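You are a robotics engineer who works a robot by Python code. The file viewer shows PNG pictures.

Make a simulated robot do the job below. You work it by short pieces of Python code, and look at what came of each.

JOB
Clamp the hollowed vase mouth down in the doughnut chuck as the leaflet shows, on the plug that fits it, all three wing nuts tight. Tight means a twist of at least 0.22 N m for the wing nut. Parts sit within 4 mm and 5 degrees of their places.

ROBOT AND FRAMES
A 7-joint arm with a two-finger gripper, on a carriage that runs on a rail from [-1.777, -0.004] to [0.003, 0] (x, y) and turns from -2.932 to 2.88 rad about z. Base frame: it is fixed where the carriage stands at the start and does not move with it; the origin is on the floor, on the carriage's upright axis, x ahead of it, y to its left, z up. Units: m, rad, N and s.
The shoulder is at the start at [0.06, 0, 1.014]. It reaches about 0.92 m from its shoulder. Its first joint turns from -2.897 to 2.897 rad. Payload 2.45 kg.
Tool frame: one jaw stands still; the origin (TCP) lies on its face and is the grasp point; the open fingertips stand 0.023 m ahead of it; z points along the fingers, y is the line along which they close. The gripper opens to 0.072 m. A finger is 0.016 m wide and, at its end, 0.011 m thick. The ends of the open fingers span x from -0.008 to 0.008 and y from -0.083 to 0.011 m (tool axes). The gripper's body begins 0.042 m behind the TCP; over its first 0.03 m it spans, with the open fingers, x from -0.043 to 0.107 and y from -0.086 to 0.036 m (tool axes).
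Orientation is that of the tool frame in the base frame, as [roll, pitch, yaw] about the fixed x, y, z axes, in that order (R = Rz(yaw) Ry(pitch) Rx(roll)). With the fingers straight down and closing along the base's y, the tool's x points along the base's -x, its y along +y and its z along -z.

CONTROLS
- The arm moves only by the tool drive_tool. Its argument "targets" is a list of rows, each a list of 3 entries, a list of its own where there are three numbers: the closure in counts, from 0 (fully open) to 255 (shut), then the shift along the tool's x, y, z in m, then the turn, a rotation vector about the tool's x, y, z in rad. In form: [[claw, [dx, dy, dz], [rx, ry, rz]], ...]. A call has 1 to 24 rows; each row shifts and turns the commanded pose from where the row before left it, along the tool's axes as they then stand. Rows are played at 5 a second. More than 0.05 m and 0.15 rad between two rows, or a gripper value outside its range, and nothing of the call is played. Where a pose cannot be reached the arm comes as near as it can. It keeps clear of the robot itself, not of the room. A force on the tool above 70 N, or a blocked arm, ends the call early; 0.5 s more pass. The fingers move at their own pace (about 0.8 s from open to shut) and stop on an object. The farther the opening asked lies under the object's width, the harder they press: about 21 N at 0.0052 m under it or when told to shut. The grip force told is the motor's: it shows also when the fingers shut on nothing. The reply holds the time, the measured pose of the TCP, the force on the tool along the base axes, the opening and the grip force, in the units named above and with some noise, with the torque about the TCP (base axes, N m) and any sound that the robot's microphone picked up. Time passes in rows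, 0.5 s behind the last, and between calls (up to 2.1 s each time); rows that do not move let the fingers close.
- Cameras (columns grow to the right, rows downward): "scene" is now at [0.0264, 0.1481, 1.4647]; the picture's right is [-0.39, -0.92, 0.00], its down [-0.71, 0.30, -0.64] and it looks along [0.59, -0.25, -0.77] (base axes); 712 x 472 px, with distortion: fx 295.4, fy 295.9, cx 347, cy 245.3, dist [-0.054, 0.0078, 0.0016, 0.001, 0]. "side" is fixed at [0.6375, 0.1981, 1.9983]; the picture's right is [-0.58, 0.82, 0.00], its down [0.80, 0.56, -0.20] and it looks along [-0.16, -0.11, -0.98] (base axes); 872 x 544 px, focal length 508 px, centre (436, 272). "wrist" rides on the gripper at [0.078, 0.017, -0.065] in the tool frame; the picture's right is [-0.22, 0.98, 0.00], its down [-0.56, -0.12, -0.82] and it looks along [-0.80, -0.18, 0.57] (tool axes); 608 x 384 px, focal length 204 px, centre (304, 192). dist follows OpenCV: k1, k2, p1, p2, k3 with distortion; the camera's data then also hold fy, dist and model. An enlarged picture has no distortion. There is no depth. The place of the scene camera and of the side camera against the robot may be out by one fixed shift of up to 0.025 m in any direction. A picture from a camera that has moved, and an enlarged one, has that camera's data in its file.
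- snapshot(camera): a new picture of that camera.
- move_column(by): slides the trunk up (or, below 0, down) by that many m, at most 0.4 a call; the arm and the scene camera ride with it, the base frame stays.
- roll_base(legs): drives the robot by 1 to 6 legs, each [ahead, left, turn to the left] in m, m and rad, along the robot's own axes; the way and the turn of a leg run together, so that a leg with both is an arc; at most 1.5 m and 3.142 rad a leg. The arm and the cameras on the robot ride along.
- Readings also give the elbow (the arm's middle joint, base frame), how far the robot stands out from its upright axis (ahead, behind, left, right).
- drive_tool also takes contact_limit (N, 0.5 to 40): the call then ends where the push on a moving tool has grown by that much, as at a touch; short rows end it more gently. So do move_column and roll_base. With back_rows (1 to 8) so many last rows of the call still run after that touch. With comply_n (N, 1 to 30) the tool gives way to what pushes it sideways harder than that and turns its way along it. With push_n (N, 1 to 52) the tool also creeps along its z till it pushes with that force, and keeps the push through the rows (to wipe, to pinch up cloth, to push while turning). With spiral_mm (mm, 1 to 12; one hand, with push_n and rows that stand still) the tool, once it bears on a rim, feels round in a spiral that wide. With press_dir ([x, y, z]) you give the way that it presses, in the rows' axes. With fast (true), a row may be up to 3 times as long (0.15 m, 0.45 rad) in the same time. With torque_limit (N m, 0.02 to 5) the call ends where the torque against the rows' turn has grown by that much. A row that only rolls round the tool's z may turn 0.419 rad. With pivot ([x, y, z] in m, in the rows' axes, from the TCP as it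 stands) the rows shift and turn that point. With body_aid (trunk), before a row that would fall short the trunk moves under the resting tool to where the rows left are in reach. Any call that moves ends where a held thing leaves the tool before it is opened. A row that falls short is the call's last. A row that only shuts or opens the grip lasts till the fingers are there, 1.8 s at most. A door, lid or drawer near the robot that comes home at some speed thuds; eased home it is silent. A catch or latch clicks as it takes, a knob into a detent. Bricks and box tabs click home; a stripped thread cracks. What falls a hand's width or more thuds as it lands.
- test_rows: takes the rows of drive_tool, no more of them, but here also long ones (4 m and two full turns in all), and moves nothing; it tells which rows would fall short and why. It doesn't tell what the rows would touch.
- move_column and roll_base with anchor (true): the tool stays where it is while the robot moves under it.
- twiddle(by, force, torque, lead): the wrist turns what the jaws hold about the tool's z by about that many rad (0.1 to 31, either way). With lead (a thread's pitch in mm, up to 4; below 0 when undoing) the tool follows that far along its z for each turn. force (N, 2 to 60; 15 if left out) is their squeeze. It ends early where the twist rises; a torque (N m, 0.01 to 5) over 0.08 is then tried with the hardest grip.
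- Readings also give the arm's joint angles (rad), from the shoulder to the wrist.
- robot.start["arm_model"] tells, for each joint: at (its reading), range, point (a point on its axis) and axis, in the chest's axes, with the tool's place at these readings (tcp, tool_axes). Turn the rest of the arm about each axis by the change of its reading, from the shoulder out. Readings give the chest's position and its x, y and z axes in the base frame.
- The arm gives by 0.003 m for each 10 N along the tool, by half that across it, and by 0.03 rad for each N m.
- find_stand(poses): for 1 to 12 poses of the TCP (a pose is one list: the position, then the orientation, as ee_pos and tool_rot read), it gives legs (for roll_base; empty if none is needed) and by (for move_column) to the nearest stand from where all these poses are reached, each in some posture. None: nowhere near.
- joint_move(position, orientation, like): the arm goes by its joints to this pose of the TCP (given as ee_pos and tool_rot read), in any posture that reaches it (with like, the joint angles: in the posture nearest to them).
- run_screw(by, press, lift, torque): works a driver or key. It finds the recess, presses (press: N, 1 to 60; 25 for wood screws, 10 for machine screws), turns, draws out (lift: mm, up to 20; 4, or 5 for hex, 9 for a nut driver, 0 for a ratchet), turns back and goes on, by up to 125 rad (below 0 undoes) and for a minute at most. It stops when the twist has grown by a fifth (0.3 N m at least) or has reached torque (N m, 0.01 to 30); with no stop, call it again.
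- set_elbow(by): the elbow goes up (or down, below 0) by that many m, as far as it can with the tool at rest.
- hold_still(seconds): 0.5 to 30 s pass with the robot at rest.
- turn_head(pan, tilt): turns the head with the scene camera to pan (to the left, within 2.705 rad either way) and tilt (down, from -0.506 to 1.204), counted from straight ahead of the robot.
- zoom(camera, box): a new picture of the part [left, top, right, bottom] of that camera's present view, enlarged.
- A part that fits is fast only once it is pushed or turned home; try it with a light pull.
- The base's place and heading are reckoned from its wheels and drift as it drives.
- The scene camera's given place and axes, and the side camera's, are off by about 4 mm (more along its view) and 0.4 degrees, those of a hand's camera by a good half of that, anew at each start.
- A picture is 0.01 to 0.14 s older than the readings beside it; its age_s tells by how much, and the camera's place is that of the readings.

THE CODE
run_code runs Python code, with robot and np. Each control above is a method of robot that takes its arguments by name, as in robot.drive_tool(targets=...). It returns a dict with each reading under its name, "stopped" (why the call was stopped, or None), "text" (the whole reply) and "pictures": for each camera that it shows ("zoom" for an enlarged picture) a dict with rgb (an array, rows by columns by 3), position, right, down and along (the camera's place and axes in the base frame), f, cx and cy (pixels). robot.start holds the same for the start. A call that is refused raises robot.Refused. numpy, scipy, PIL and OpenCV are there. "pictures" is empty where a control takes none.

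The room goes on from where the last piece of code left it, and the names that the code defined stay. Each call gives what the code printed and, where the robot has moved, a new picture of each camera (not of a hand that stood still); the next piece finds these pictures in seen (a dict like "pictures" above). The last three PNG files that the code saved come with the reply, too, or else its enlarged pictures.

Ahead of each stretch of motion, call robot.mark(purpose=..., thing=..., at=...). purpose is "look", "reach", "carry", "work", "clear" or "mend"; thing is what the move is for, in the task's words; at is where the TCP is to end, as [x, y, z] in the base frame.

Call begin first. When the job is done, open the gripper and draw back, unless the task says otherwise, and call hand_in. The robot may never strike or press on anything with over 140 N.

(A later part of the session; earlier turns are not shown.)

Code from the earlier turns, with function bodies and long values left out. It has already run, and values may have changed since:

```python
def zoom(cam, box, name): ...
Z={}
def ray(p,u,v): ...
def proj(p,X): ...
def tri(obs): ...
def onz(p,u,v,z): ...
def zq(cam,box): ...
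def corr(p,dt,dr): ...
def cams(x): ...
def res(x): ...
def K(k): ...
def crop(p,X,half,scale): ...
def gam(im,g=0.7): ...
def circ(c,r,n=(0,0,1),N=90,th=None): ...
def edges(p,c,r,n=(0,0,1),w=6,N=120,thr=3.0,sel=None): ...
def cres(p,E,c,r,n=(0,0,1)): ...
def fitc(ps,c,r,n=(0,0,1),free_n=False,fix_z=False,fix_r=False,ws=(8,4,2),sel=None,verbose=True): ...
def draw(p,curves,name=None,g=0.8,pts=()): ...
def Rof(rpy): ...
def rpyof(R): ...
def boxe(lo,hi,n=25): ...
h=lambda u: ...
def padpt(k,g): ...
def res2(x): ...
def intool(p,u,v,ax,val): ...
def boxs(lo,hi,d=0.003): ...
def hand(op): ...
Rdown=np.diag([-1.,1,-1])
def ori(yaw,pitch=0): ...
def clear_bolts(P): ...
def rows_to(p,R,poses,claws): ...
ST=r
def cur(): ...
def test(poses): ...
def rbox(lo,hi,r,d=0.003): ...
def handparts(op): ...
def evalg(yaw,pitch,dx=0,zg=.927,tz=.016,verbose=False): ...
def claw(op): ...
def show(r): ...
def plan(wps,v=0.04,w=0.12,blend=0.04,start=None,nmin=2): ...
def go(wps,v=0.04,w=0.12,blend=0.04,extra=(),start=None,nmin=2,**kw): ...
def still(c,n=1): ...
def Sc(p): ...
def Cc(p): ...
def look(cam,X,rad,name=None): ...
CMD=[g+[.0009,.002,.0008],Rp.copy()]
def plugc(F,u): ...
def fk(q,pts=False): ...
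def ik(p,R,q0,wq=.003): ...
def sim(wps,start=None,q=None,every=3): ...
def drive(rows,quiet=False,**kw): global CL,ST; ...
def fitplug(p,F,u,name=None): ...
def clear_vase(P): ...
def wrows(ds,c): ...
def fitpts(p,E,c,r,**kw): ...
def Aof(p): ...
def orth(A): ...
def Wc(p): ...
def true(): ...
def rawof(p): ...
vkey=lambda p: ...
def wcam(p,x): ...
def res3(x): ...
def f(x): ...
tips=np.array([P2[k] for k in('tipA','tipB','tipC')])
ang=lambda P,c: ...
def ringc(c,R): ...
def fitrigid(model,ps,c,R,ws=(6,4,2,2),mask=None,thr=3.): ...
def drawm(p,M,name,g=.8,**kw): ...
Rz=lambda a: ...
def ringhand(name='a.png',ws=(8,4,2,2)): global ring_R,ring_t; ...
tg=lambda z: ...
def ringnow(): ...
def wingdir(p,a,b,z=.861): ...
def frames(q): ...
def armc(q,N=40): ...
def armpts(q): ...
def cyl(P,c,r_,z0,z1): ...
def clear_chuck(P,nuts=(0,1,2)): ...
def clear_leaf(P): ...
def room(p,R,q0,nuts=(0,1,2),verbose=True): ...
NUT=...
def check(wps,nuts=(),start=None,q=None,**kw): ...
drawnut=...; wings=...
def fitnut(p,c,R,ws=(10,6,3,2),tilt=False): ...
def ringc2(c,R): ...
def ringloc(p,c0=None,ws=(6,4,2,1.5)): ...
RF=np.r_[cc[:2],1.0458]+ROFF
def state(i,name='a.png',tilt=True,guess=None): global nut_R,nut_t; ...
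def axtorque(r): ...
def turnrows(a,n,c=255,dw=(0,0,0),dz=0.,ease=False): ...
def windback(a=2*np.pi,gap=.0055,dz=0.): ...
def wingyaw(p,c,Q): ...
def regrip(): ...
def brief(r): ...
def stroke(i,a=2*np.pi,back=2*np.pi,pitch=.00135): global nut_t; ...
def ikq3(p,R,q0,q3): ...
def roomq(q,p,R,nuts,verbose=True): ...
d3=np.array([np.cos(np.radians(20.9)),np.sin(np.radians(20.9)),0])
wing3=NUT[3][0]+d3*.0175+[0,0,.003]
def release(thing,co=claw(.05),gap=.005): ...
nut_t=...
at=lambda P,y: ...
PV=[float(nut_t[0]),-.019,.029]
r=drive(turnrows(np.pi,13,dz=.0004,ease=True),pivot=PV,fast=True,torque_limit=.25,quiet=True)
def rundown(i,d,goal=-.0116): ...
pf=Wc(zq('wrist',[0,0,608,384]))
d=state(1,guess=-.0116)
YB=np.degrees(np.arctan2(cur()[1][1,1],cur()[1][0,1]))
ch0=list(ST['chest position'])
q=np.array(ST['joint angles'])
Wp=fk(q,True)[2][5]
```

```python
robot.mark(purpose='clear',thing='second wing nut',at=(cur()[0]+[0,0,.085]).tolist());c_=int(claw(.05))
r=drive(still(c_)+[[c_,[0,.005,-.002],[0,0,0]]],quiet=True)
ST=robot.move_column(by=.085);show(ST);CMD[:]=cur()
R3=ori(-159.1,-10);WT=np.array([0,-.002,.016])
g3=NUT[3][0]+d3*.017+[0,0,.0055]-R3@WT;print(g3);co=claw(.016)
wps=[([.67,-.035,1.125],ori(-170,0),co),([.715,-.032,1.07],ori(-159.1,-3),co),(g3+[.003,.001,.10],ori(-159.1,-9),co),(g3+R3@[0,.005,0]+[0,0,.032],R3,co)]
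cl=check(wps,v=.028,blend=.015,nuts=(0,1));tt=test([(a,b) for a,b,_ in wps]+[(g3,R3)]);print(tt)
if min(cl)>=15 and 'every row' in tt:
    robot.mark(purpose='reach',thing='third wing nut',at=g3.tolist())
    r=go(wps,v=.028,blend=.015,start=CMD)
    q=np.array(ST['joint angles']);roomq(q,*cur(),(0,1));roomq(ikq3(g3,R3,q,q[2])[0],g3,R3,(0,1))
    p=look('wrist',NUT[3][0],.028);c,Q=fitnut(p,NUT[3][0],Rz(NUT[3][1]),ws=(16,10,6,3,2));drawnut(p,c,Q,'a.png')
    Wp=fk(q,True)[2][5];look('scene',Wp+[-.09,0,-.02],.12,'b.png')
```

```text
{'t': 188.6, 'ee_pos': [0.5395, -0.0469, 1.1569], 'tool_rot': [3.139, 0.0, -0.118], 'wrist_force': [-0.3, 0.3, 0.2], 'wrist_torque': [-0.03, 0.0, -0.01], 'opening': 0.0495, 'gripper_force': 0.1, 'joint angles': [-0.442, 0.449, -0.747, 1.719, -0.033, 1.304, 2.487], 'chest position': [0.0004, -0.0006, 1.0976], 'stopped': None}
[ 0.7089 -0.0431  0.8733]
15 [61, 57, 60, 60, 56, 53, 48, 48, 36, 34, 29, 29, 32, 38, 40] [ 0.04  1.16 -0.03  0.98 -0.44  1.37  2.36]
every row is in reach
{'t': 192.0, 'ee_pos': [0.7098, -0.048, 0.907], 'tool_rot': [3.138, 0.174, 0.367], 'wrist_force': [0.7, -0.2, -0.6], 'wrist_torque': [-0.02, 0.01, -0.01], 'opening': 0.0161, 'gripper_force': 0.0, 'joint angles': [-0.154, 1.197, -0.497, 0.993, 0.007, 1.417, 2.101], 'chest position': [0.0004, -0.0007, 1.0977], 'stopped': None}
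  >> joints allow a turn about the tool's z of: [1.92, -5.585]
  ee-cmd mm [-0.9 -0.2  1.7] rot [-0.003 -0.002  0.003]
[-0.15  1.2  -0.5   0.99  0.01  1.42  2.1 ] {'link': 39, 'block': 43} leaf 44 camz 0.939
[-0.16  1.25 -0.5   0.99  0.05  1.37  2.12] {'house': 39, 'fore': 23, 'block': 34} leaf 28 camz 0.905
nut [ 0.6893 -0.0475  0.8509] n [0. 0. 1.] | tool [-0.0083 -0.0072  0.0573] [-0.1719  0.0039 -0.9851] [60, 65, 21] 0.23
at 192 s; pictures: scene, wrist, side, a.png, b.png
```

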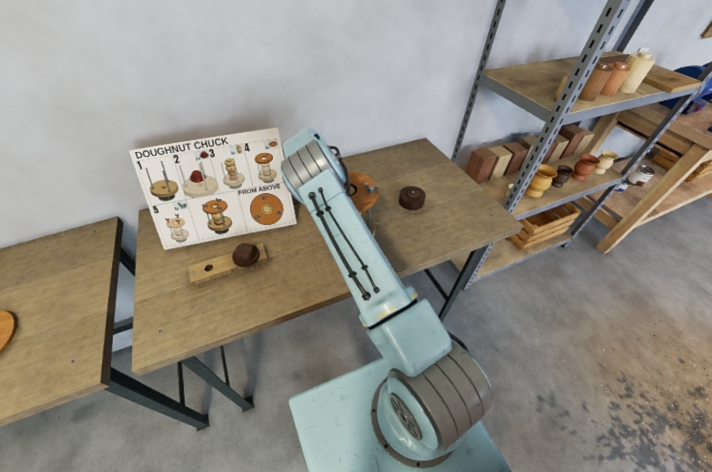

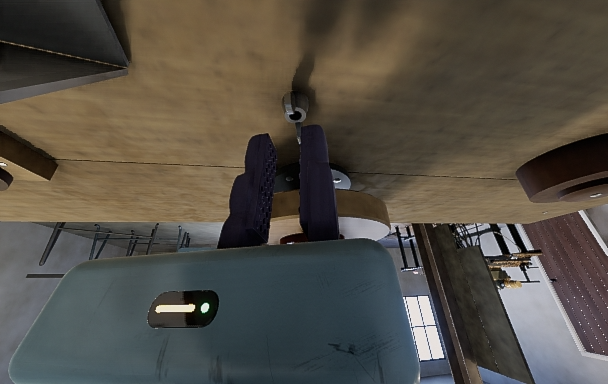

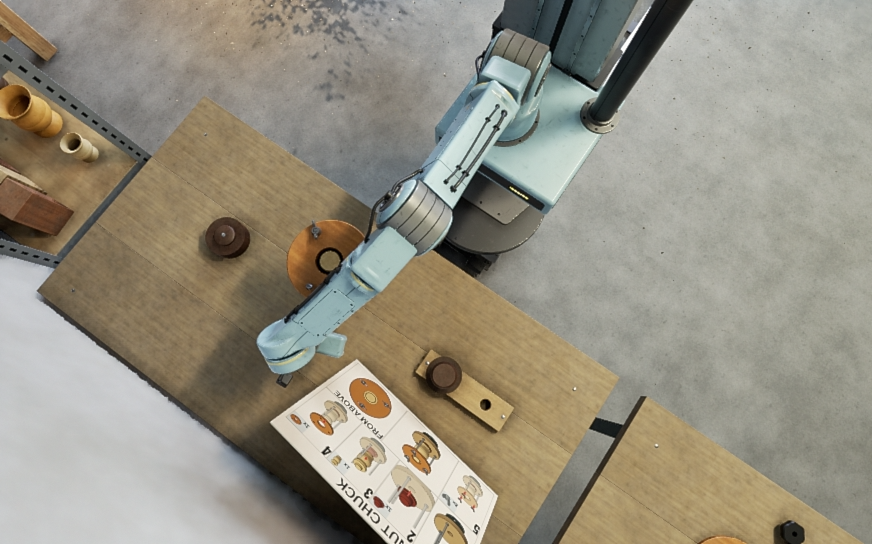

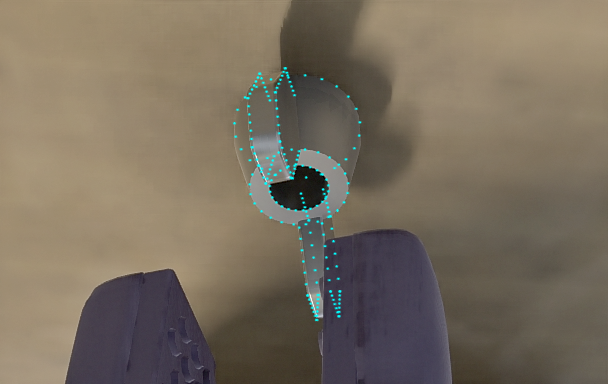

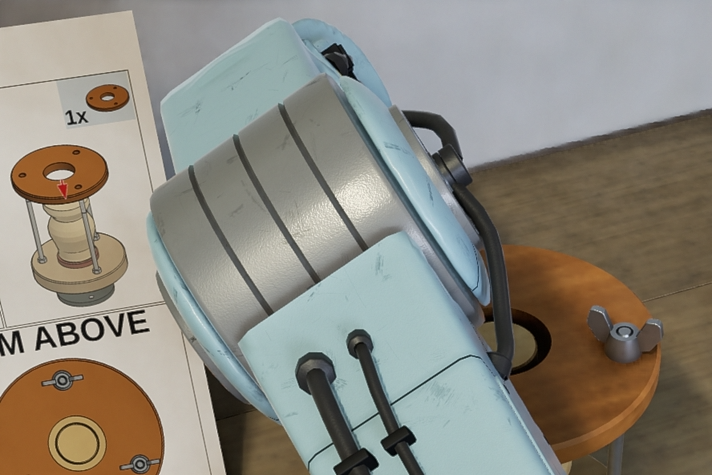

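```python
c=onz(p,*proj(p,c)[0],.8513);g3=c+d3*.017+[0,0,.0058]-R3@WT
r=go([(g3+R3@[0,.003,0],R3,co)],v=.009,start=true(),contact_limit=6)
p=look('wrist',c,.028);c1,Q=fitnut(p,c,Q);drawnut(p,c1,Q,'a.png')
t=p['R'].T@(c1-p['tcp']);print(t,R3.T@(c-g3));gap=-t[1]-.0018
```

```text
{'t': 193.8, 'ee_pos': [0.7106, -0.0456, 0.8728], 'tool_rot': [-3.14, 0.18, 0.368], 'wrist_force': [-0.7, 0.3, -1.1], 'wrist_torque': [-0.01, 0.0, 0.01], 'opening': 0.0161, 'gripper_force': 0.1, 'joint angles': [-0.145, 1.258, -0.487, 0.963, 0.031, 1.386, 2.115], 'chest position': [0.0006, -0.0006, 1.0976], 'stopped': None}
  >> joints allow a turn about the tool's z of: [1.92, -5.585]
  ee-cmd mm [-1.3 -0.4  0.6] rot [-0.003  0.003  0.005]
nut [ 0.6895 -0.0488  0.8512] n [0. 0. 1.] | tool [-0.0156 -0.0058  0.0239] [-0.1784 -0.0003 -0.984 ] [31, 19, 17] 0.28
[-0.0156 -0.0058  0.0239] [-0.0157 -0.002   0.0247]
at 194 s; pictures: scene, wrist, side, a.png
```

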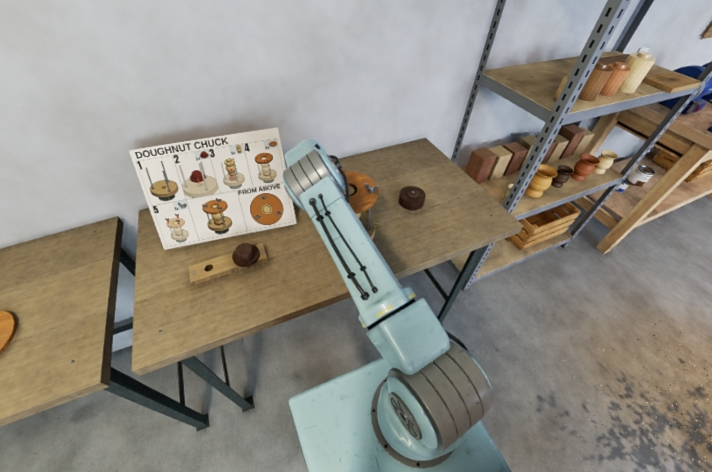

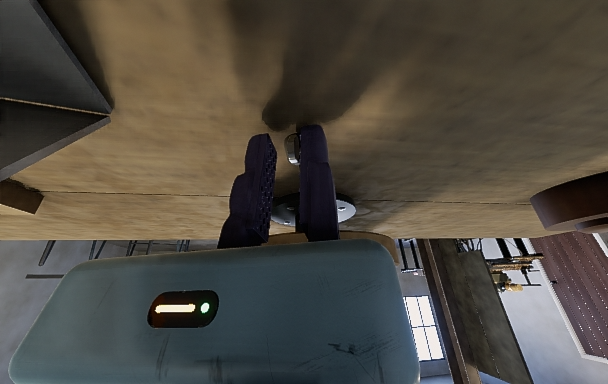

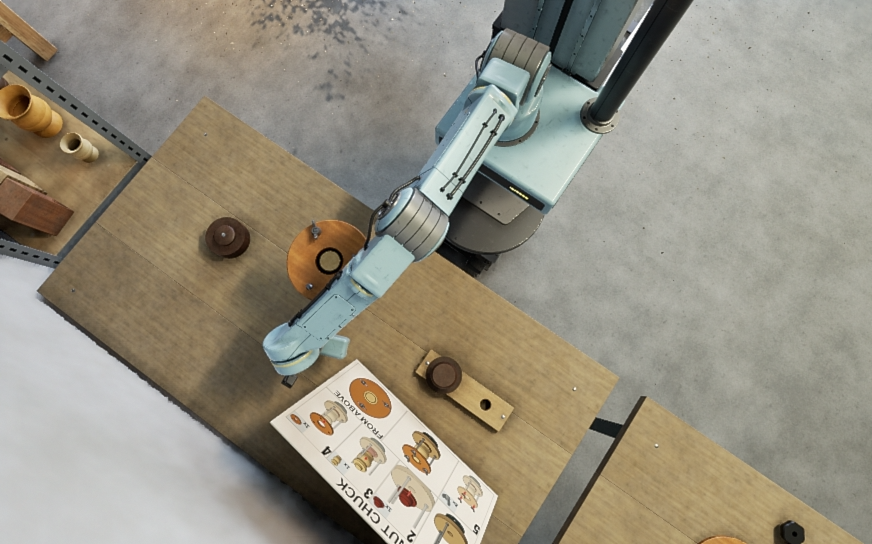

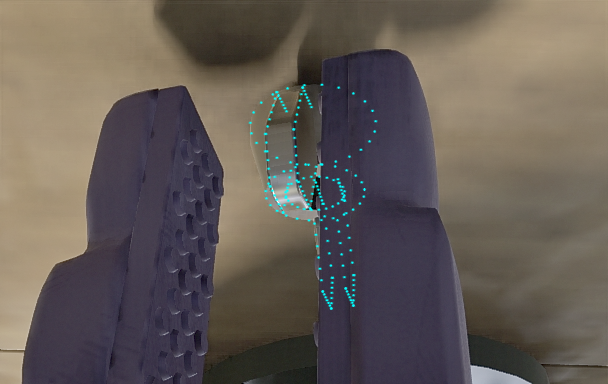

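```python
r=drive([[int(claw(.013)),[0,-gap*.6,0],[0,0,0]],[int(claw(.009)),[0,-gap*.4,0],[0,0,0]]]+still(255,2))
e,R=true();nut_t=R.T@(np.array([.6894,-.0483,.8513])-e);print(nut_t)
nut_t=np.array([(nut_t[0]+2*t[0])/3,-r['opening']/2,(nut_t[2]+2*t[2])/3]);nut_R=R3.T@Rz(20.9);print(nut_t)
p=look('wrist',c,.028);drawnut(p,e+R@nut_t,R@nut_R,'a.png')
CMD[:]=cur()
base_t=nut_t-nut_R[:,2]*.012
HN={k:v for k,v in handparts(.004).items() if k!='link'}
cN=CMD[0]+CMD[1]@base_t
at=lambda P,y,pt=-10:(np.array(P)-ori(y,pt)@base_t,ori(y,pt),255)
for yb in(-30,30,90):
    wps=[at(cN+[.002,0,.05],-159.1),at([.698,-.046,1.02],-159.1,-4),at([.69,-.05,1.085],-150,-3),at(tips[2]+[0,0,.028],yb-10),at(tips[2]+[0,0,.006],yb)]
    cl=check(wps,v=.03,w=.25,blend=.015,nuts=(0,1));print(test([(a,b) for a,b,_ in wps]))
```

```text
{'t': 195.3, 'ee_pos': [0.7096, -0.0413, 0.8743], 'tool_rot': [-3.14, 0.18, 0.368], 'wrist_force': [0.4, 0.9, 1.5], 'mean force': [-0.03, 0.46, 0.03], 'wrist_torque': [0.0, -0.02, -0.02], 'opening': 0.0039, 'gripper_force': 18.6, 'joint angles': [-0.154, 1.253, -0.487, 0.977, 0.035, 1.377, 2.122], 'chest position': [0.0005, -0.0006, 1.0976], 'stopped': None}
  >> joints allow a turn about the tool's z of: [1.92, -5.585]
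  ee-cmd mm [-0.9  0.1  2.1] rot [-0.003  0.003  0.005]
[-0.016  -0.0028  0.024 ]
[-0.0157 -0.0019  0.024 ]
19 [32, 41, 34, 28, 27, 40, 44, 52, 61, 62, 55, 51, 44, 40, 38, 38, 38, 29, 17] [ 0.23  0.54  0.19  1.63 -0.49  0.97  0.34]
every row is in reach
23 [32, 41, 33, 28, 28, 40, 45, 52, 62, 62, 57, 53, 48, 44, 40, 37, 36, 36, 36, 37, 38, 30, 17] [ 0.38  0.56  0.28  1.61 -0.32  0.99 -0.91]
every row is in reach
20 [32, 41, 33, 28, 28, 40, 45, 53, 63, 64, 58, 52, 45, 41, 39, 37, 38, 38, 30, 17] [-0.42  1.17 -1.52  1.4   0.52  2.15  3.  ]
every row is in reach
at 195 s; pictures: scene, wrist, side, a.png
```

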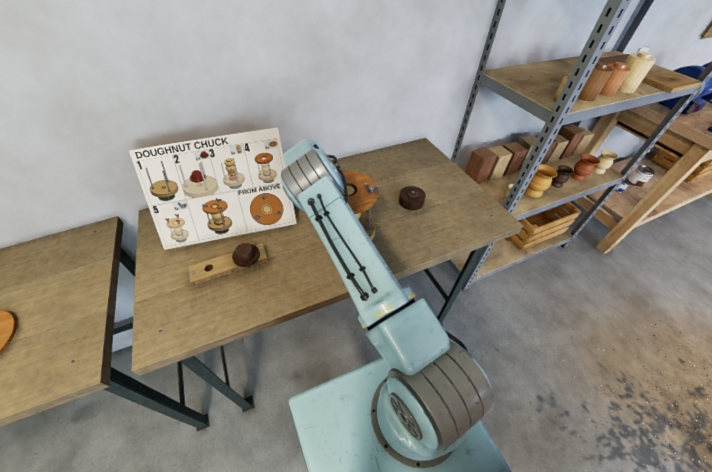

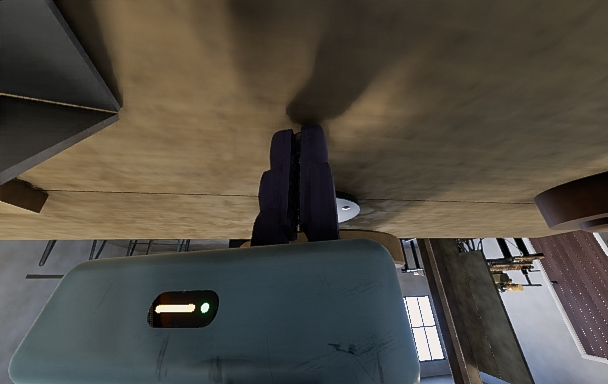

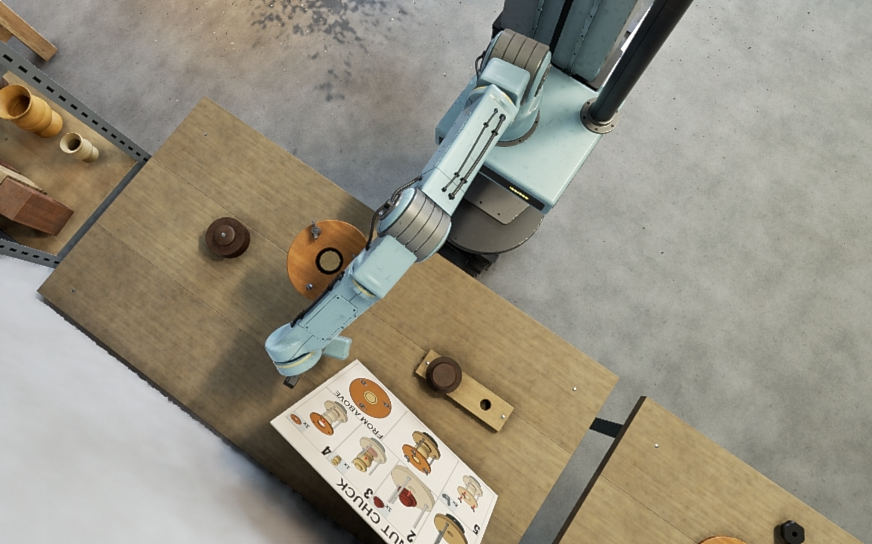

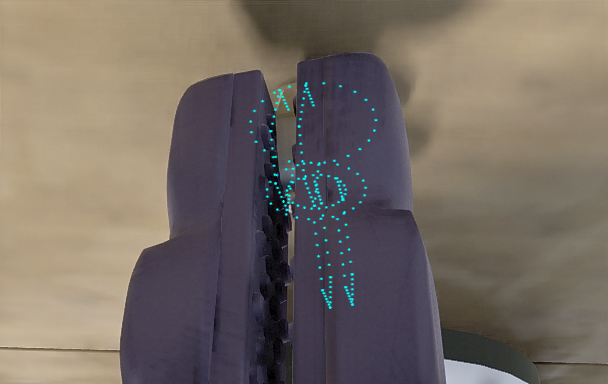

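```python
yb=75
wps=[at(cN+[.002,0,.05],-159.1),at([.698,-.046,1.02],-159.1,-4),at([.692,-.05,1.083],-140,-3),at([.66,-.065,1.088],-35,-8),at(tips[2]+[0,0,.026],yb-6),at(tips[2]+[0,0,.006],yb)]
cl=check(wps,v=.029,w=.29,blend=.015,nuts=(0,1));tt=test([(a,b) for a,b,_ in wps]);print(tt)
if min(cl)>=15 and len(cl)<=24 and 'every row' in tt:
    robot.mark(purpose='carry',thing='third wing nut',at=(wps[-1][0]-[0,0,.012]).tolist())
    r=go(wps,v=.029,w=.29,blend=.015,start=CMD,fast=True)
    e,R=true();c1=e+R@nut_t;Q=R@nut_R
    pf=Wc(zq('wrist',[0,0,608,384]));rc,m=ringloc(pf,ws=(4,3,2,1.5));print('by wrist',c1-Q[:,2]*.012-(rc-RF+tips[2]),rc-RF,m,Q[:,2])
    c1=c1-(rc-RF)
    Z['s40']=look('side',c1,.03);Z['c40']=look('scene',c1,.035)
    drawnut(Z['s40'],c1,Q,'a.png',pts=[tips[2]]);drawnut(Z['c40'],c1,Q,'b.png',pts=[tips[2]])
```

```text
24 [32, 41, 34, 29, 27, 39, 43, 48, 58, 62, 56, 53, 50, 46, 43, 41, 39, 38, 37, 36, 36, 37, 29, 17] [ 0.4   0.65  0.29  1.46 -0.33  1.22 -1.82]
every row is in reach
{'t': 200.6, 'ee_pos': [0.6241, -0.0995, 1.0952], 'tool_rot': [3.14, 0.184, -1.831], 'wrist_force': [0.6, -0.5, 0.0], 'wrist_torque': [-0.03, 0.0, 0.03], 'opening': 0.0039, 'gripper_force': 18.5, 'joint angles': [0.574, 0.696, 0.567, 1.464, -0.538, 1.232, -1.677], 'chest position': [0.0003, -0.0008, 1.0981], 'stopped': None}
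  >> joints allow a turn about the tool's z of: [6.283, -1.571]
  ee-cmd mm [-0.6 -1.6 -1.4] rot [ 0.01  -0.001  0.002]
by wrist [-0.002  -0.0023  0.0049] [-0.0007  0.0003 -0.0012] 0.23752531048031786 [-0.     -0.0086  1.    ]
at 201 s; pictures: scene, wrist, side, a.png, b.png
```

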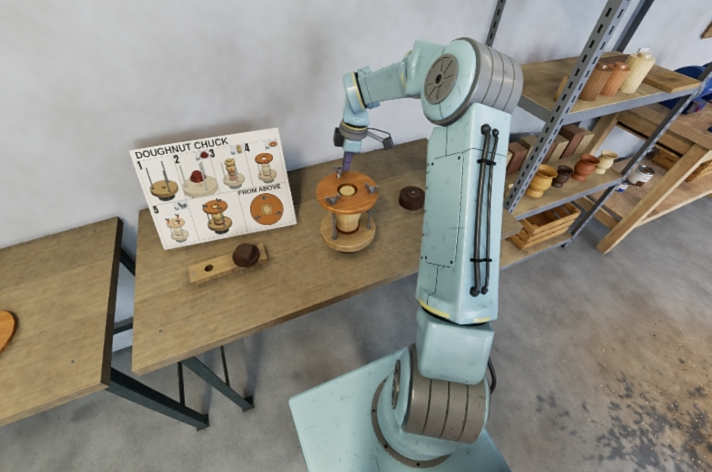

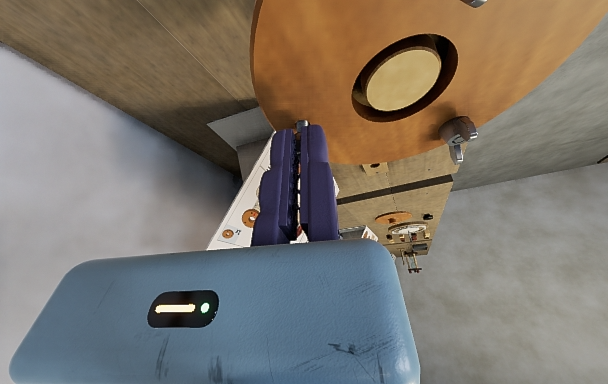

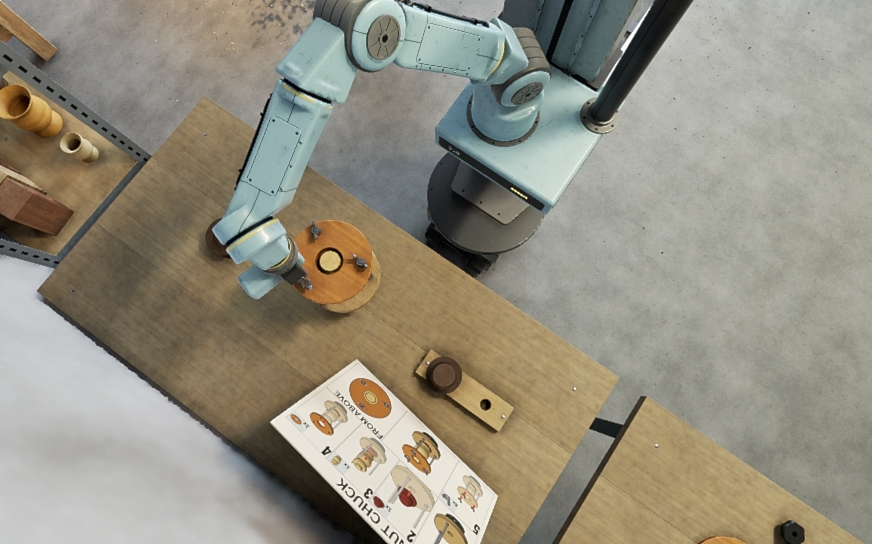

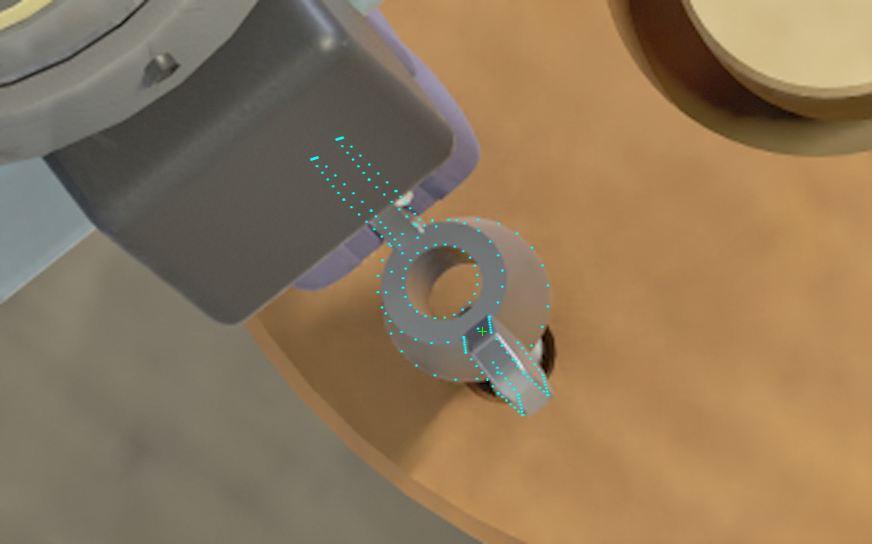

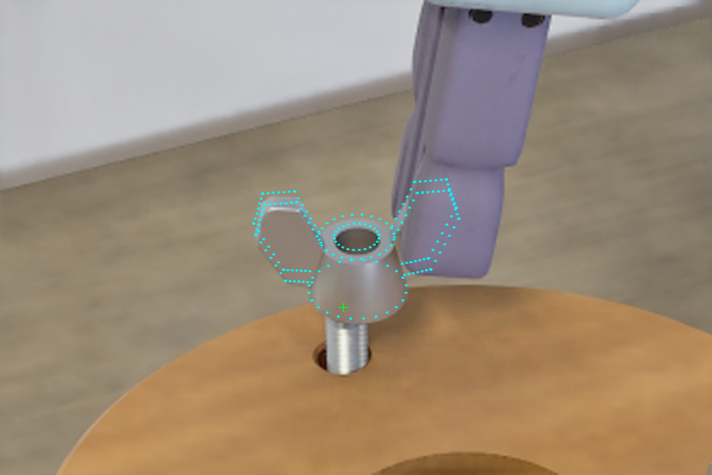

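```python
def nut3(save=True):
    e,R=true();c1=e+R@nut_t;Q=R@nut_R
    pf=Wc(zq('wrist',[0,0,608,384]));rc,m=ringloc(pf,ws=(4,3,2,1.5));c1=c1-(rc-RF)
    ps_=look('side',c1,.03);a=fitc([ps_],c1,.0043,fix_z=True,fix_r=True,ws=(10,5,3),verbose=False);b=fitc([ps_],a[:3],.0072,fix_z=True,fix_r=True,ws=(4,3),verbose=False)
    dw_=c1-Q[:,2]*.012-tips[2];ds=(a[:3]+b[:3])/2-[0,0,.012]-tips[2];print('wrist',np.round(dw_*1000,2),'side',np.round(ds*1000,2))
    if save: drawnut(ps_,b[:3],Q,'a.png',pts=[tips[2]]);drawnut(look('scene',c1,.035),b[:3],Q,'b.png',pts=[tips[2]])
    return ds
r=drive(wrows([[.0013,.0011,-.0015],[.0008,.0007,-.0015]],255),quiet=True)
d=nut3()
if np.linalg.norm(d[:2])<.002 and d[2]>0:
    r=drive(wrows([[-.8*d[0],-.8*d[1],-.0005]]+[[0,0,-.0012]]*7,255)+still(255,1),contact_limit=3,quiet=True);brief(r)
    d=nut3()
```

```text
wrist [-0.16 -0.01  2.93] side [-0.44 -0.03  2.93]
t 203.3 stop stopped in row 8: the force on the tool changed by as much as was asked; the commanded pose now lies on the row's line, as far along as the tool got F [-1.0, -2.4, 0.7] axis torque 0.036 open 0.0039 yaw -285 []
wrist [ 0.24  0.01 -5.57] side [ 0.01  0.02 -5.57]
at 203 s; pictures: scene, wrist, side, a.png, b.png
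```

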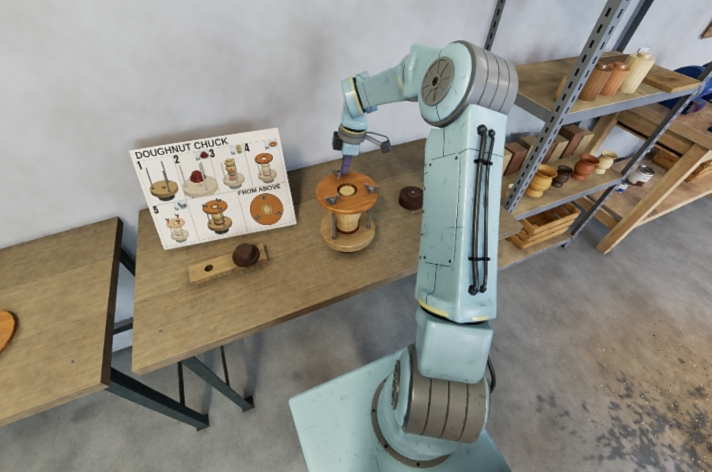

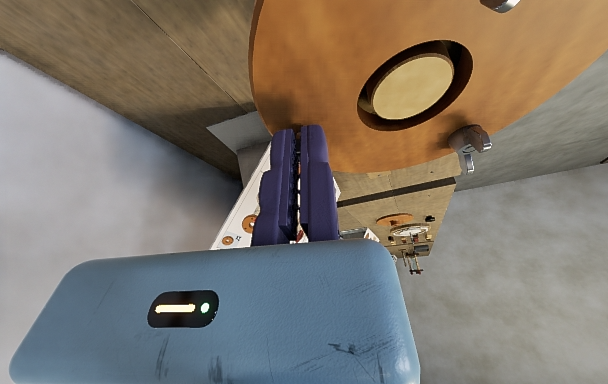

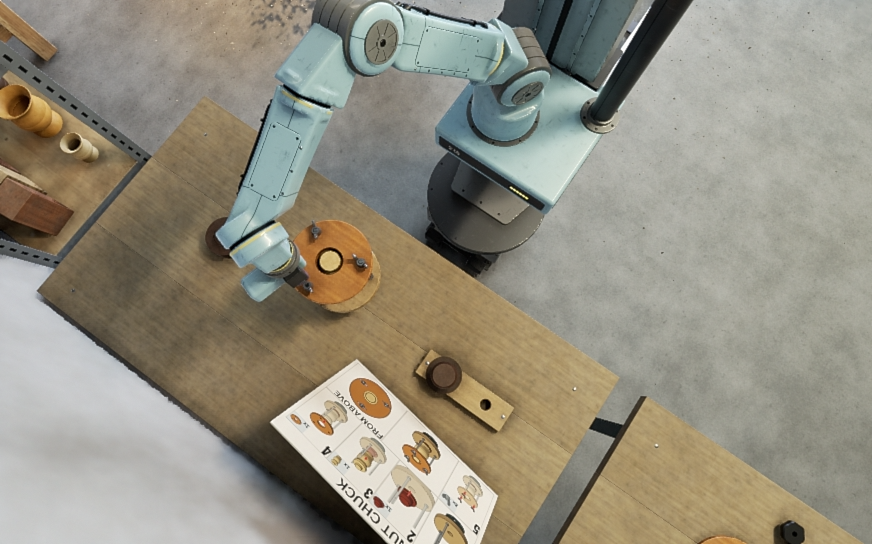

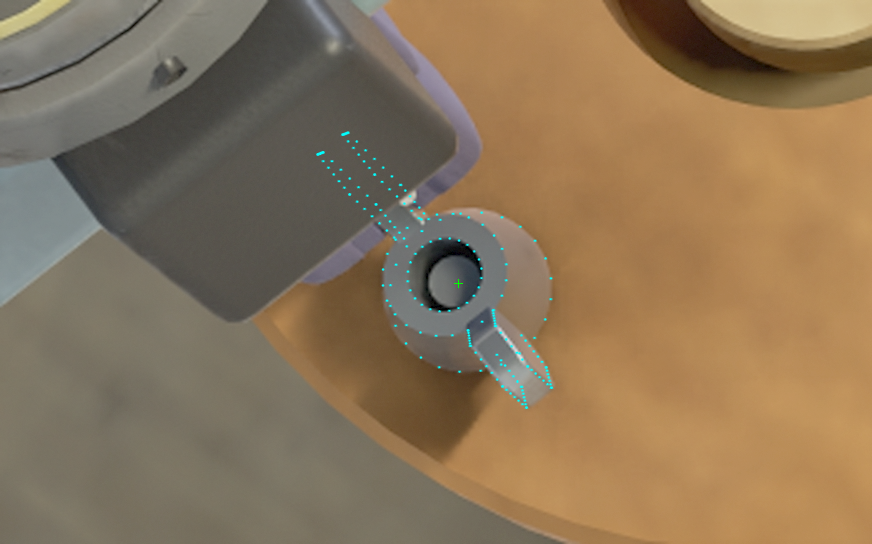

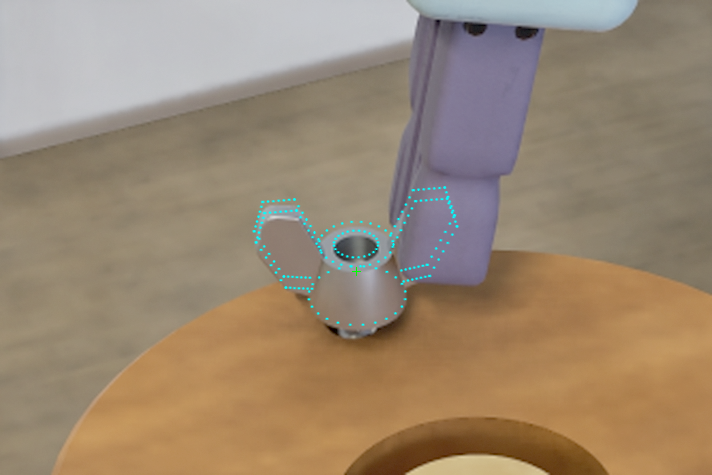

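```python
ax=cur()[1].T@np.array([0,0,-1.]);PV=base_t.tolist();print(ax,PV)
robot.mark(purpose='work',thing='third wing nut',at=[float(tips[2][0]),float(tips[2][1]),1.075])
r=drive([[255,[0,0,0],(ax*np.radians(200)/24).tolist()]]*24,pivot=PV,push_n=2.5,press_dir=ax.tolist(),torque_limit=.2);brief(r)
e,R=true();c1=e+R@nut_t;Q=R@nut_R
pf=Wc(zq('wrist',[0,0,608,384]));rc,m=ringloc(pf,ws=(4,3,2,1.5));print('by wrist',c1-Q[:,2]*.012-(rc-RF+tips[2]),m,Q[:,2],np.degrees(np.arctan2(Q[1,0],Q[0,0])))
look('scene',c1,.035,'b.png');
```

```text
[ 0.181  -0.0035  0.9835] [-0.013621925684748404, -0.00195, 0.03577082916094017]
{'t': 208.5, 'ee_pos': [0.6459, -0.0637, 1.0827], 'tool_rot': [3.135, 0.188, 0.957], 'wrist_force': [-4.3, -2.5, 2.9], 'wrist_torque': [-0.03, 0.11, -0.05], 'opening': 0.0039, 'gripper_force': 18.8, 'joint angles': [-0.237, 0.789, -0.541, 1.312, -0.194, 1.426, 1.511], 'chest position': [-0.0005, -0.0011, 1.0993], 'stopped': None}
  >> joints allow a turn about the tool's z of: [2.967, -5.061]
  ee-cmd mm [-0.6 -0.7 -1.6] rot [-0.007  0.001 -0.002]
t 208.5 stop None F [-4.3, -2.5, 2.9] axis torque -0.016 open 0.0039 yaw -125 []
by wrist [-0.0007 -0.0012 -0.007 ] 0.237276032005624 [0.0046 0.0163 0.9999] 55.003111292708645
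at 208 s; pictures: scene, wrist, side, b.png
```

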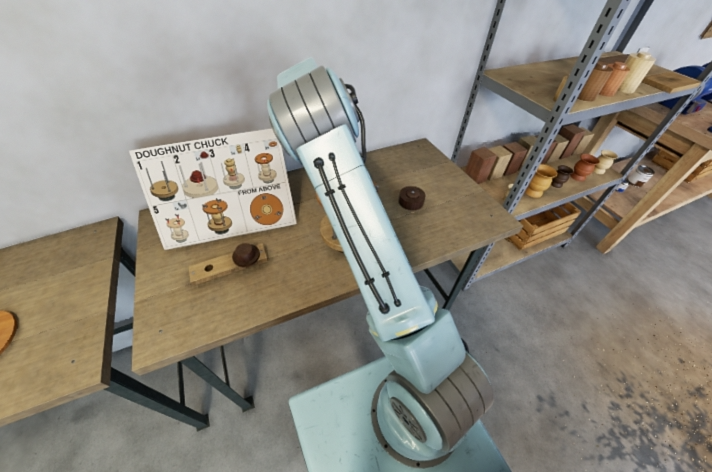

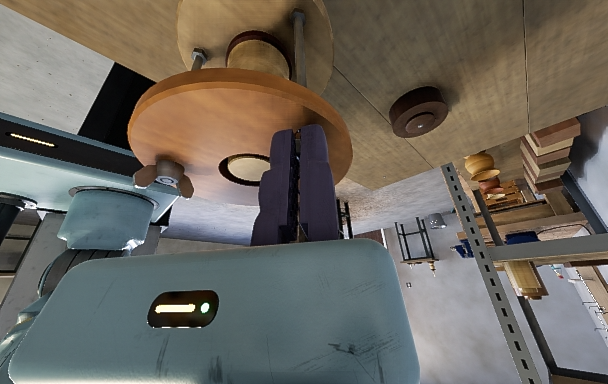

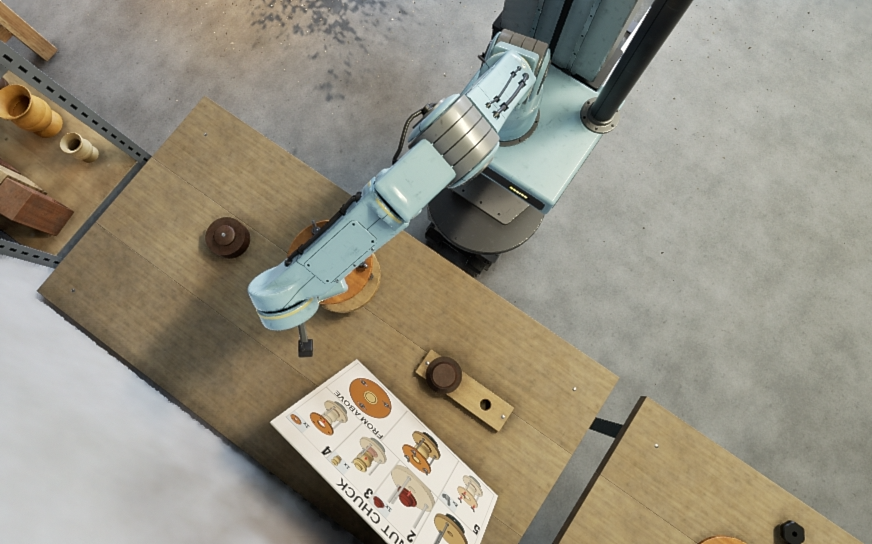

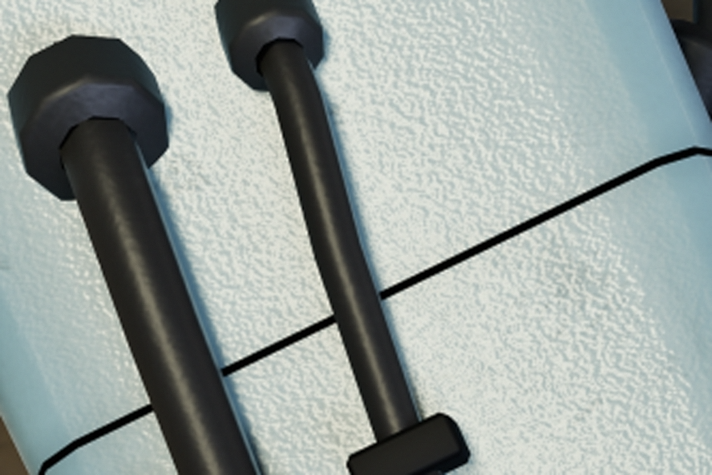

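```python
CMD[:]=cur();e,R=CMD
PV=[-.0002,-.019,.029];off=np.array([0,-.0245,.0172]);hub=tips[2]+[0,0,.005];co=claw(.0505)
poses=[(e+R@[0,.004,0]+[0,0,.002],R),(e+R@[0,.007,0]+[0,0,.012],R),(e+R@[0,.01,0]+[0,0,.022],R)];cls=[claw(.022),claw(.035),co]
sp=np.r_[.5,np.ones(11),.5];fr=np.cumsum(sp)/sp.sum();o0=R.T@(hub+[0,0,.02]-poses[-1][0])
for f_ in fr:
    k=min(1,f_/.45);Rr=ori(-125+270*f_,-10*(1-k));zz=.02*(1-np.clip((f_-.6)/.4,0,1))
    poses.append((hub+[0,0,zz+.004*np.sin(np.pi*min(1,f_/.8))]-Rr@(o0*(1-k)+off*k),Rr));cls.append(co)
NP=np.vstack(wings(hub,Rz(55))+[circ(hub,.0072),circ(hub-[0,0,.012],.0095)])
from scipy.spatial import cKDTree
T_=cKDTree(NP);cl=[]
for (a,b),c_ in zip(poses,cls):
    hp=handparts(.0722*(1-c_/255));cl.append(int(1000*T_.query(np.vstack([hp['f1'],hp['f2']])@b.T+a)[0].min()))
rows=still(claw(.016))+rows_to(e,R,poses,cls);tt=robot.test_rows(targets=rows)['text'];print(cl,tt)
if min(cl[1:])>=4 and 'every row' in tt:
    r=drive(rows,fast=True)
    nut_R=Rdown.T@Rz(90);nut_t=off.copy();d=state(2,tilt=False,guess=-.007)
    e,R=true();drawnut(look('wrist',e+R@nut_t,.028),e+R@nut_t,R@nut_R,'a.png');print(nut_t)
```

```text
[4, 7, 14, 13, 11, 11, 11, 10, 12, 16, 21, 20, 14, 7, 5, 5] every row is in reach
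{'t': 213.0, 'ee_pos': [0.6187, -0.0984, 1.08], 'tool_rot': [-3.137, 0.0, -0.609], 'wrist_force': [-0.3, 0.5, 0.0], 'wrist_torque': [-0.03, -0.01, 0.03], 'opening': 0.0503, 'gripper_force': 0.1, 'joint angles': [0.545, 0.71, 0.607, 1.499, -0.784, 1.255, -2.721], 'chest position': [-0.0002, 0.0002, 1.0989], 'stopped': None}
  >> joints allow a turn about the tool's z of: [6.283, -0.349]
  ee-cmd mm [1.1 1.1 0.1] rot [ 0.004 -0.003  0.002]
nut [ 0.6327 -0.0811  1.0625] n [-0.0021 -0.003   1.    ] | tool [ 0.0008 -0.0242  0.0167] [ 0.  0. -1.] [62, 72, 31] 0.23
ring shift [ 1.3 -1.4  0.3] 0.25 nut base - tip mm [-0.24 -0.26 -7.56]
[ 0.0008 -0.0242  0.0167]
at 213 s; pictures: scene, wrist, side, a.png
```

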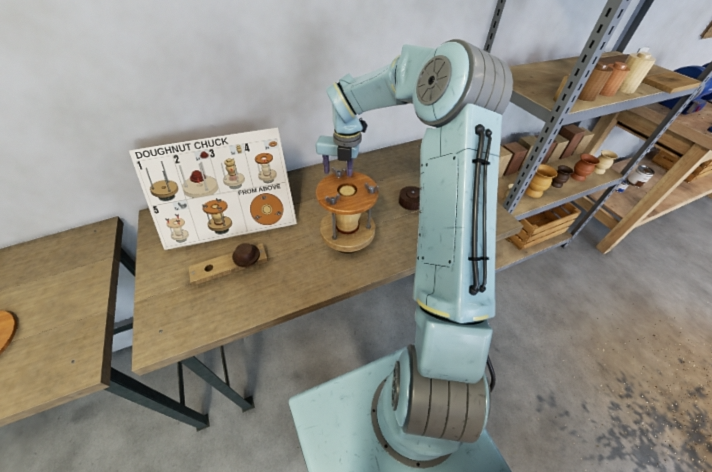

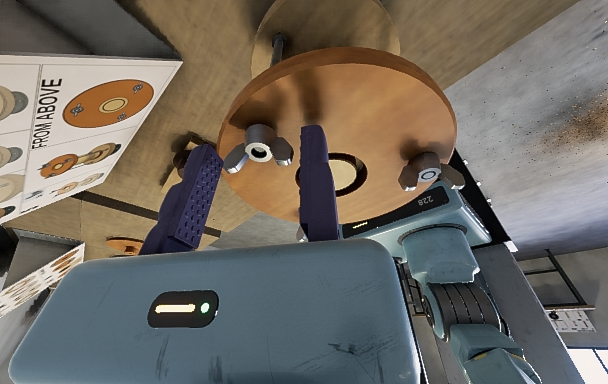

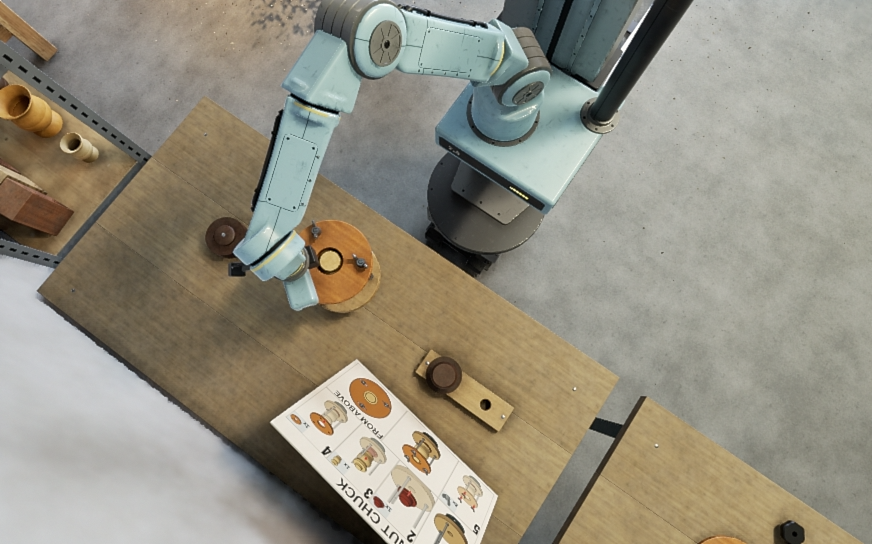

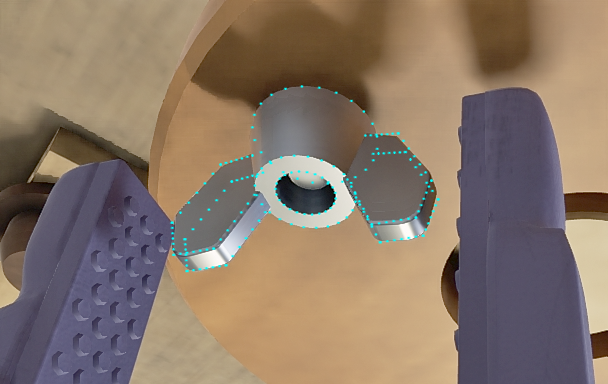

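```python
def checked(i,zexp,**kw):
    d=state(i,tilt=False,guess=zexp,**kw)
    assert abs(d[2]-zexp)<.0007 and np.linalg.norm(d[:2])<.0016,('unexpected',d)
    return d
zc=-.00756
for k in range(3):
    if k:
        r=windback(dz=max(0,.0172-nut_t[2]));assert not r['stopped'];checked(2,zc,name=None)
    r=regrip();brief(r);assert abs(r['opening']-.0376)<.0015
    r=drive(turnrows(2*np.pi,24,dz=.00125,ease=True),pivot=PV,fast=True,torque_limit=.25,quiet=True);brief(r)
    assert not r['stopped']
    zc-=.00125;checked(2,zc)
pf=Wc(zq('wrist',[0,0,608,384]));c,Q=fitrigid(ringc2,[pf],ringloc(pf)[0],np.eye(3),ws=(3,2,2));print(Q[:,2])
```

```text
t 213.7 stop None F [0.6, 0.8, -0.4] axis torque 0.011 open 0.0375 yaw -215 []
t 218.9 stop None F [-2.6, 2.6, 0.5] axis torque 0.051 open 0.0375 yaw -215 []
nut [ 0.6314 -0.0798  1.0602] n [-0.0065 -0.001   1.    ] | tool [ 0.     -0.0189  0.0176] [-0. -0. -1.] [62, 69, 31] 0.23
ring shift [-0.1  0.5 -0.8] 0.24 nut base - tip mm [-0.02 -0.85 -8.67]
nut [ 0.6313 -0.0801  1.0609] n [-0.0043  0.0014  1.    ] | tool [-0.0009 -0.0243  0.0171] [-0.  0. -1.] [63, 72, 31] 0.24
ring shift [-0.2 -0.3 -0.1] 0.25 nut base - tip mm [-0.16 -0.36 -8.67]
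t 224.8 stop None F [0.3, -0.6, 0.7] axis torque 0.001 open 0.0378 yaw -215 []
t 230.3 stop None F [3.9, 2.8, 0.9] axis torque 0.03 open 0.0378 yaw -215 []
nut [ 0.6311 -0.0821  1.0587] n [-0.0086 -0.0018  1.    ] | tool [ 0.0002 -0.019   0.0164] [ 0. -0. -1.] [64, 71, 31] 0.24
ring shift [-0.4 -1.7 -1.1] 0.25 nut base - tip mm [-0.05 -0.91 -9.9 ]
nut [ 0.6325 -0.0805  1.0588] n [-0.0067 -0.0045  1.    ] | tool [-0.0004 -0.0256  0.0178] [ 0. -0. -1.] [61, 72, 30] 0.25
ring shift [ 1.2 -0.9 -1.1] 0.25 nut base - tip mm [-0.25 -0.1  -9.77]
t 235.8 stop None F [-0.6, 1.4, 3.5] axis torque -0.035 open 0.0375 yaw -215 []
t 241.8 stop None F [0.9, -0.5, 1.1] axis torque 0.03 open 0.0375 yaw -215 []
nut [ 0.6324 -0.0809  1.0577] n [-0.0028 -0.0054  1.    ] | tool [ 0.0007 -0.0189  0.0168] [ 0.  0. -1.] [66, 72, 31] 0.22
ring shift [ 1.2 -0.3 -0.1] 0.26 nut base - tip mm [ -0.39  -1.06 -11.9 ]
fit [ 0.5711 -0.0791  1.0455] rpy deg [ 0.41  0.16 23.94] [[160, 46]] med 0.26
[ 0.0054 -0.0055  1.    ]
at 242 s; pictures: scene, wrist, side, a.png
```

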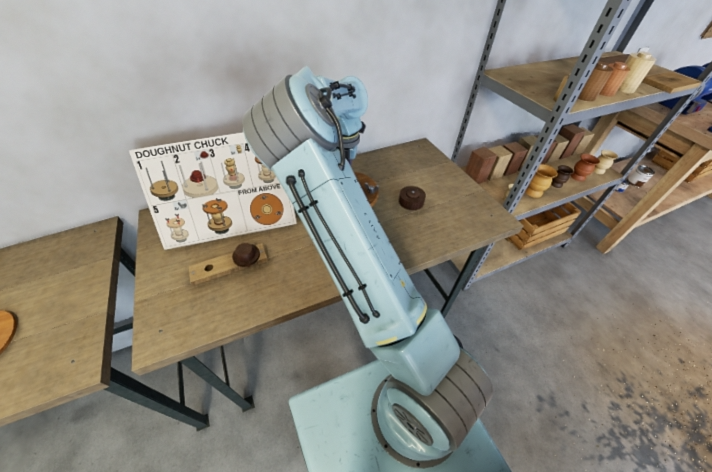

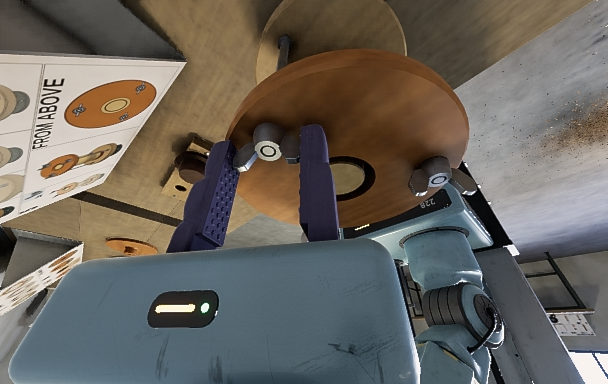

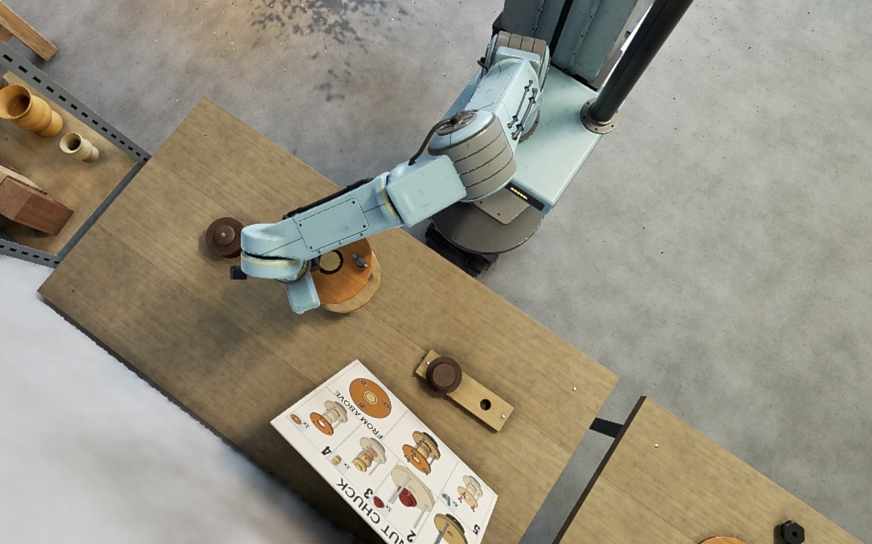

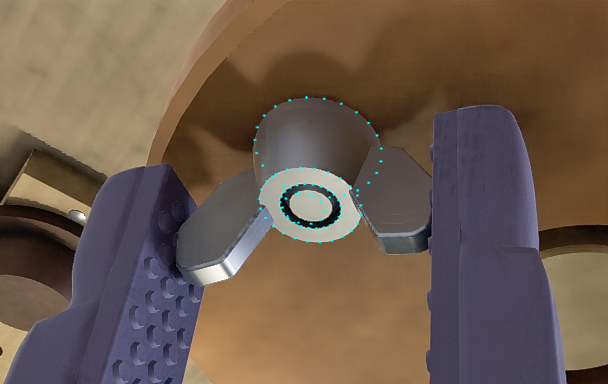

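```python
r=windback(dz=max(0,.0172-nut_t[2]));assert not r['stopped'];checked(2,-.0113,name=None)
r=regrip();brief(r);assert abs(r['opening']-.0376)<.0015
def yawnow(): R=cur()[1];return np.degrees(np.arctan2(-R[1,0],-R[0,0]))
for k in range(2):
    r=drive(turnrows(2.4,24,dz=.00048),pivot=PV,torque_limit=.12,quiet=True);brief(r);print(r['wrist_torque'],yawnow())
    if r['stopped']: break
state(2,tilt=False,guess=-.0119)
e,R=true();drawnut(look('wrist',e+R@nut_t,.028),e+R@nut_t,R@nut_R,'a.png');look('scene',tips[2],.04,'b.png')
pf=Wc(zq('wrist',[0,0,608,384]));c,Q=fitrigid(ringc2,[pf],ringloc(pf)[0],np.eye(3),ws=(3,2,2));print(Q[:,2]);show(ST)
```

```text
nut [ 0.6317 -0.0807  1.0584] n [-0.0062 -0.0011  1.    ] | tool [ 0.0007 -0.0232  0.016 ] [ 0.  0. -1.] [62, 72, 30] 0.24
ring shift [ 0.3 -1.1 -0.2] 0.25 nut base - tip mm [ -0.2   -0.17 -11.12]
t 247.4 stop None F [2.0, 2.5, -0.3] axis torque 0.014 open 0.0377 yaw -215 []
t 251.9 stop stopped in row 14: the torque grew by the amount asked; the commanded pose is now the measured one F [1.0, 1.3, 0.2] axis torque -0.01 open 0.0377 yaw -289 []
[0.02, 0.01, 0.02] 71.19531470465668
nut [ 0.6308 -0.0805  1.0567] n [-0.0093 -0.0015  1.    ] | tool [-0.0007 -0.0189  0.0172] [-0. -0. -1.] [61, 71, 32] 0.23
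ring shift [-0.8 -0.9 -1.9] 0.23 nut base - tip mm [  0.01  -0.12 -11.11]
fit [ 0.5695 -0.0799  1.0441] rpy deg [ -0.03  -0.16 -61.05] [[99, 81]] med 0.25
[-0.0009  0.0027  1.    ]
{'t': 251.9, 'ee_pos': [0.6133, -0.0727, 1.074], 'tool_rot': [-3.134, 0.005, -1.899], 'wrist_force': [1.0, 1.3, 0.2], 'wrist_torque': [0.02, 0.01, 0.02], 'opening': 0.0377, 'gripper_force': 20.6, 'joint angles': [0.379, 0.649, 0.384, 1.541, -0.59, 1.168, -1.48], 'chest position': [0.0002, 0.0001, 1.0981], 'stopped': 'stopped in row 14: the torque grew by the amount asked; the commanded pose is now the measured one'}
  >> joints allow a turn about the tool's z of: [6.283, -1.745]
  >> stopped in row 14: the torque grew by the amount asked; the commanded pose is now the measured one
at 252 s; pictures: scene, wrist, side, a.png, b.png
```

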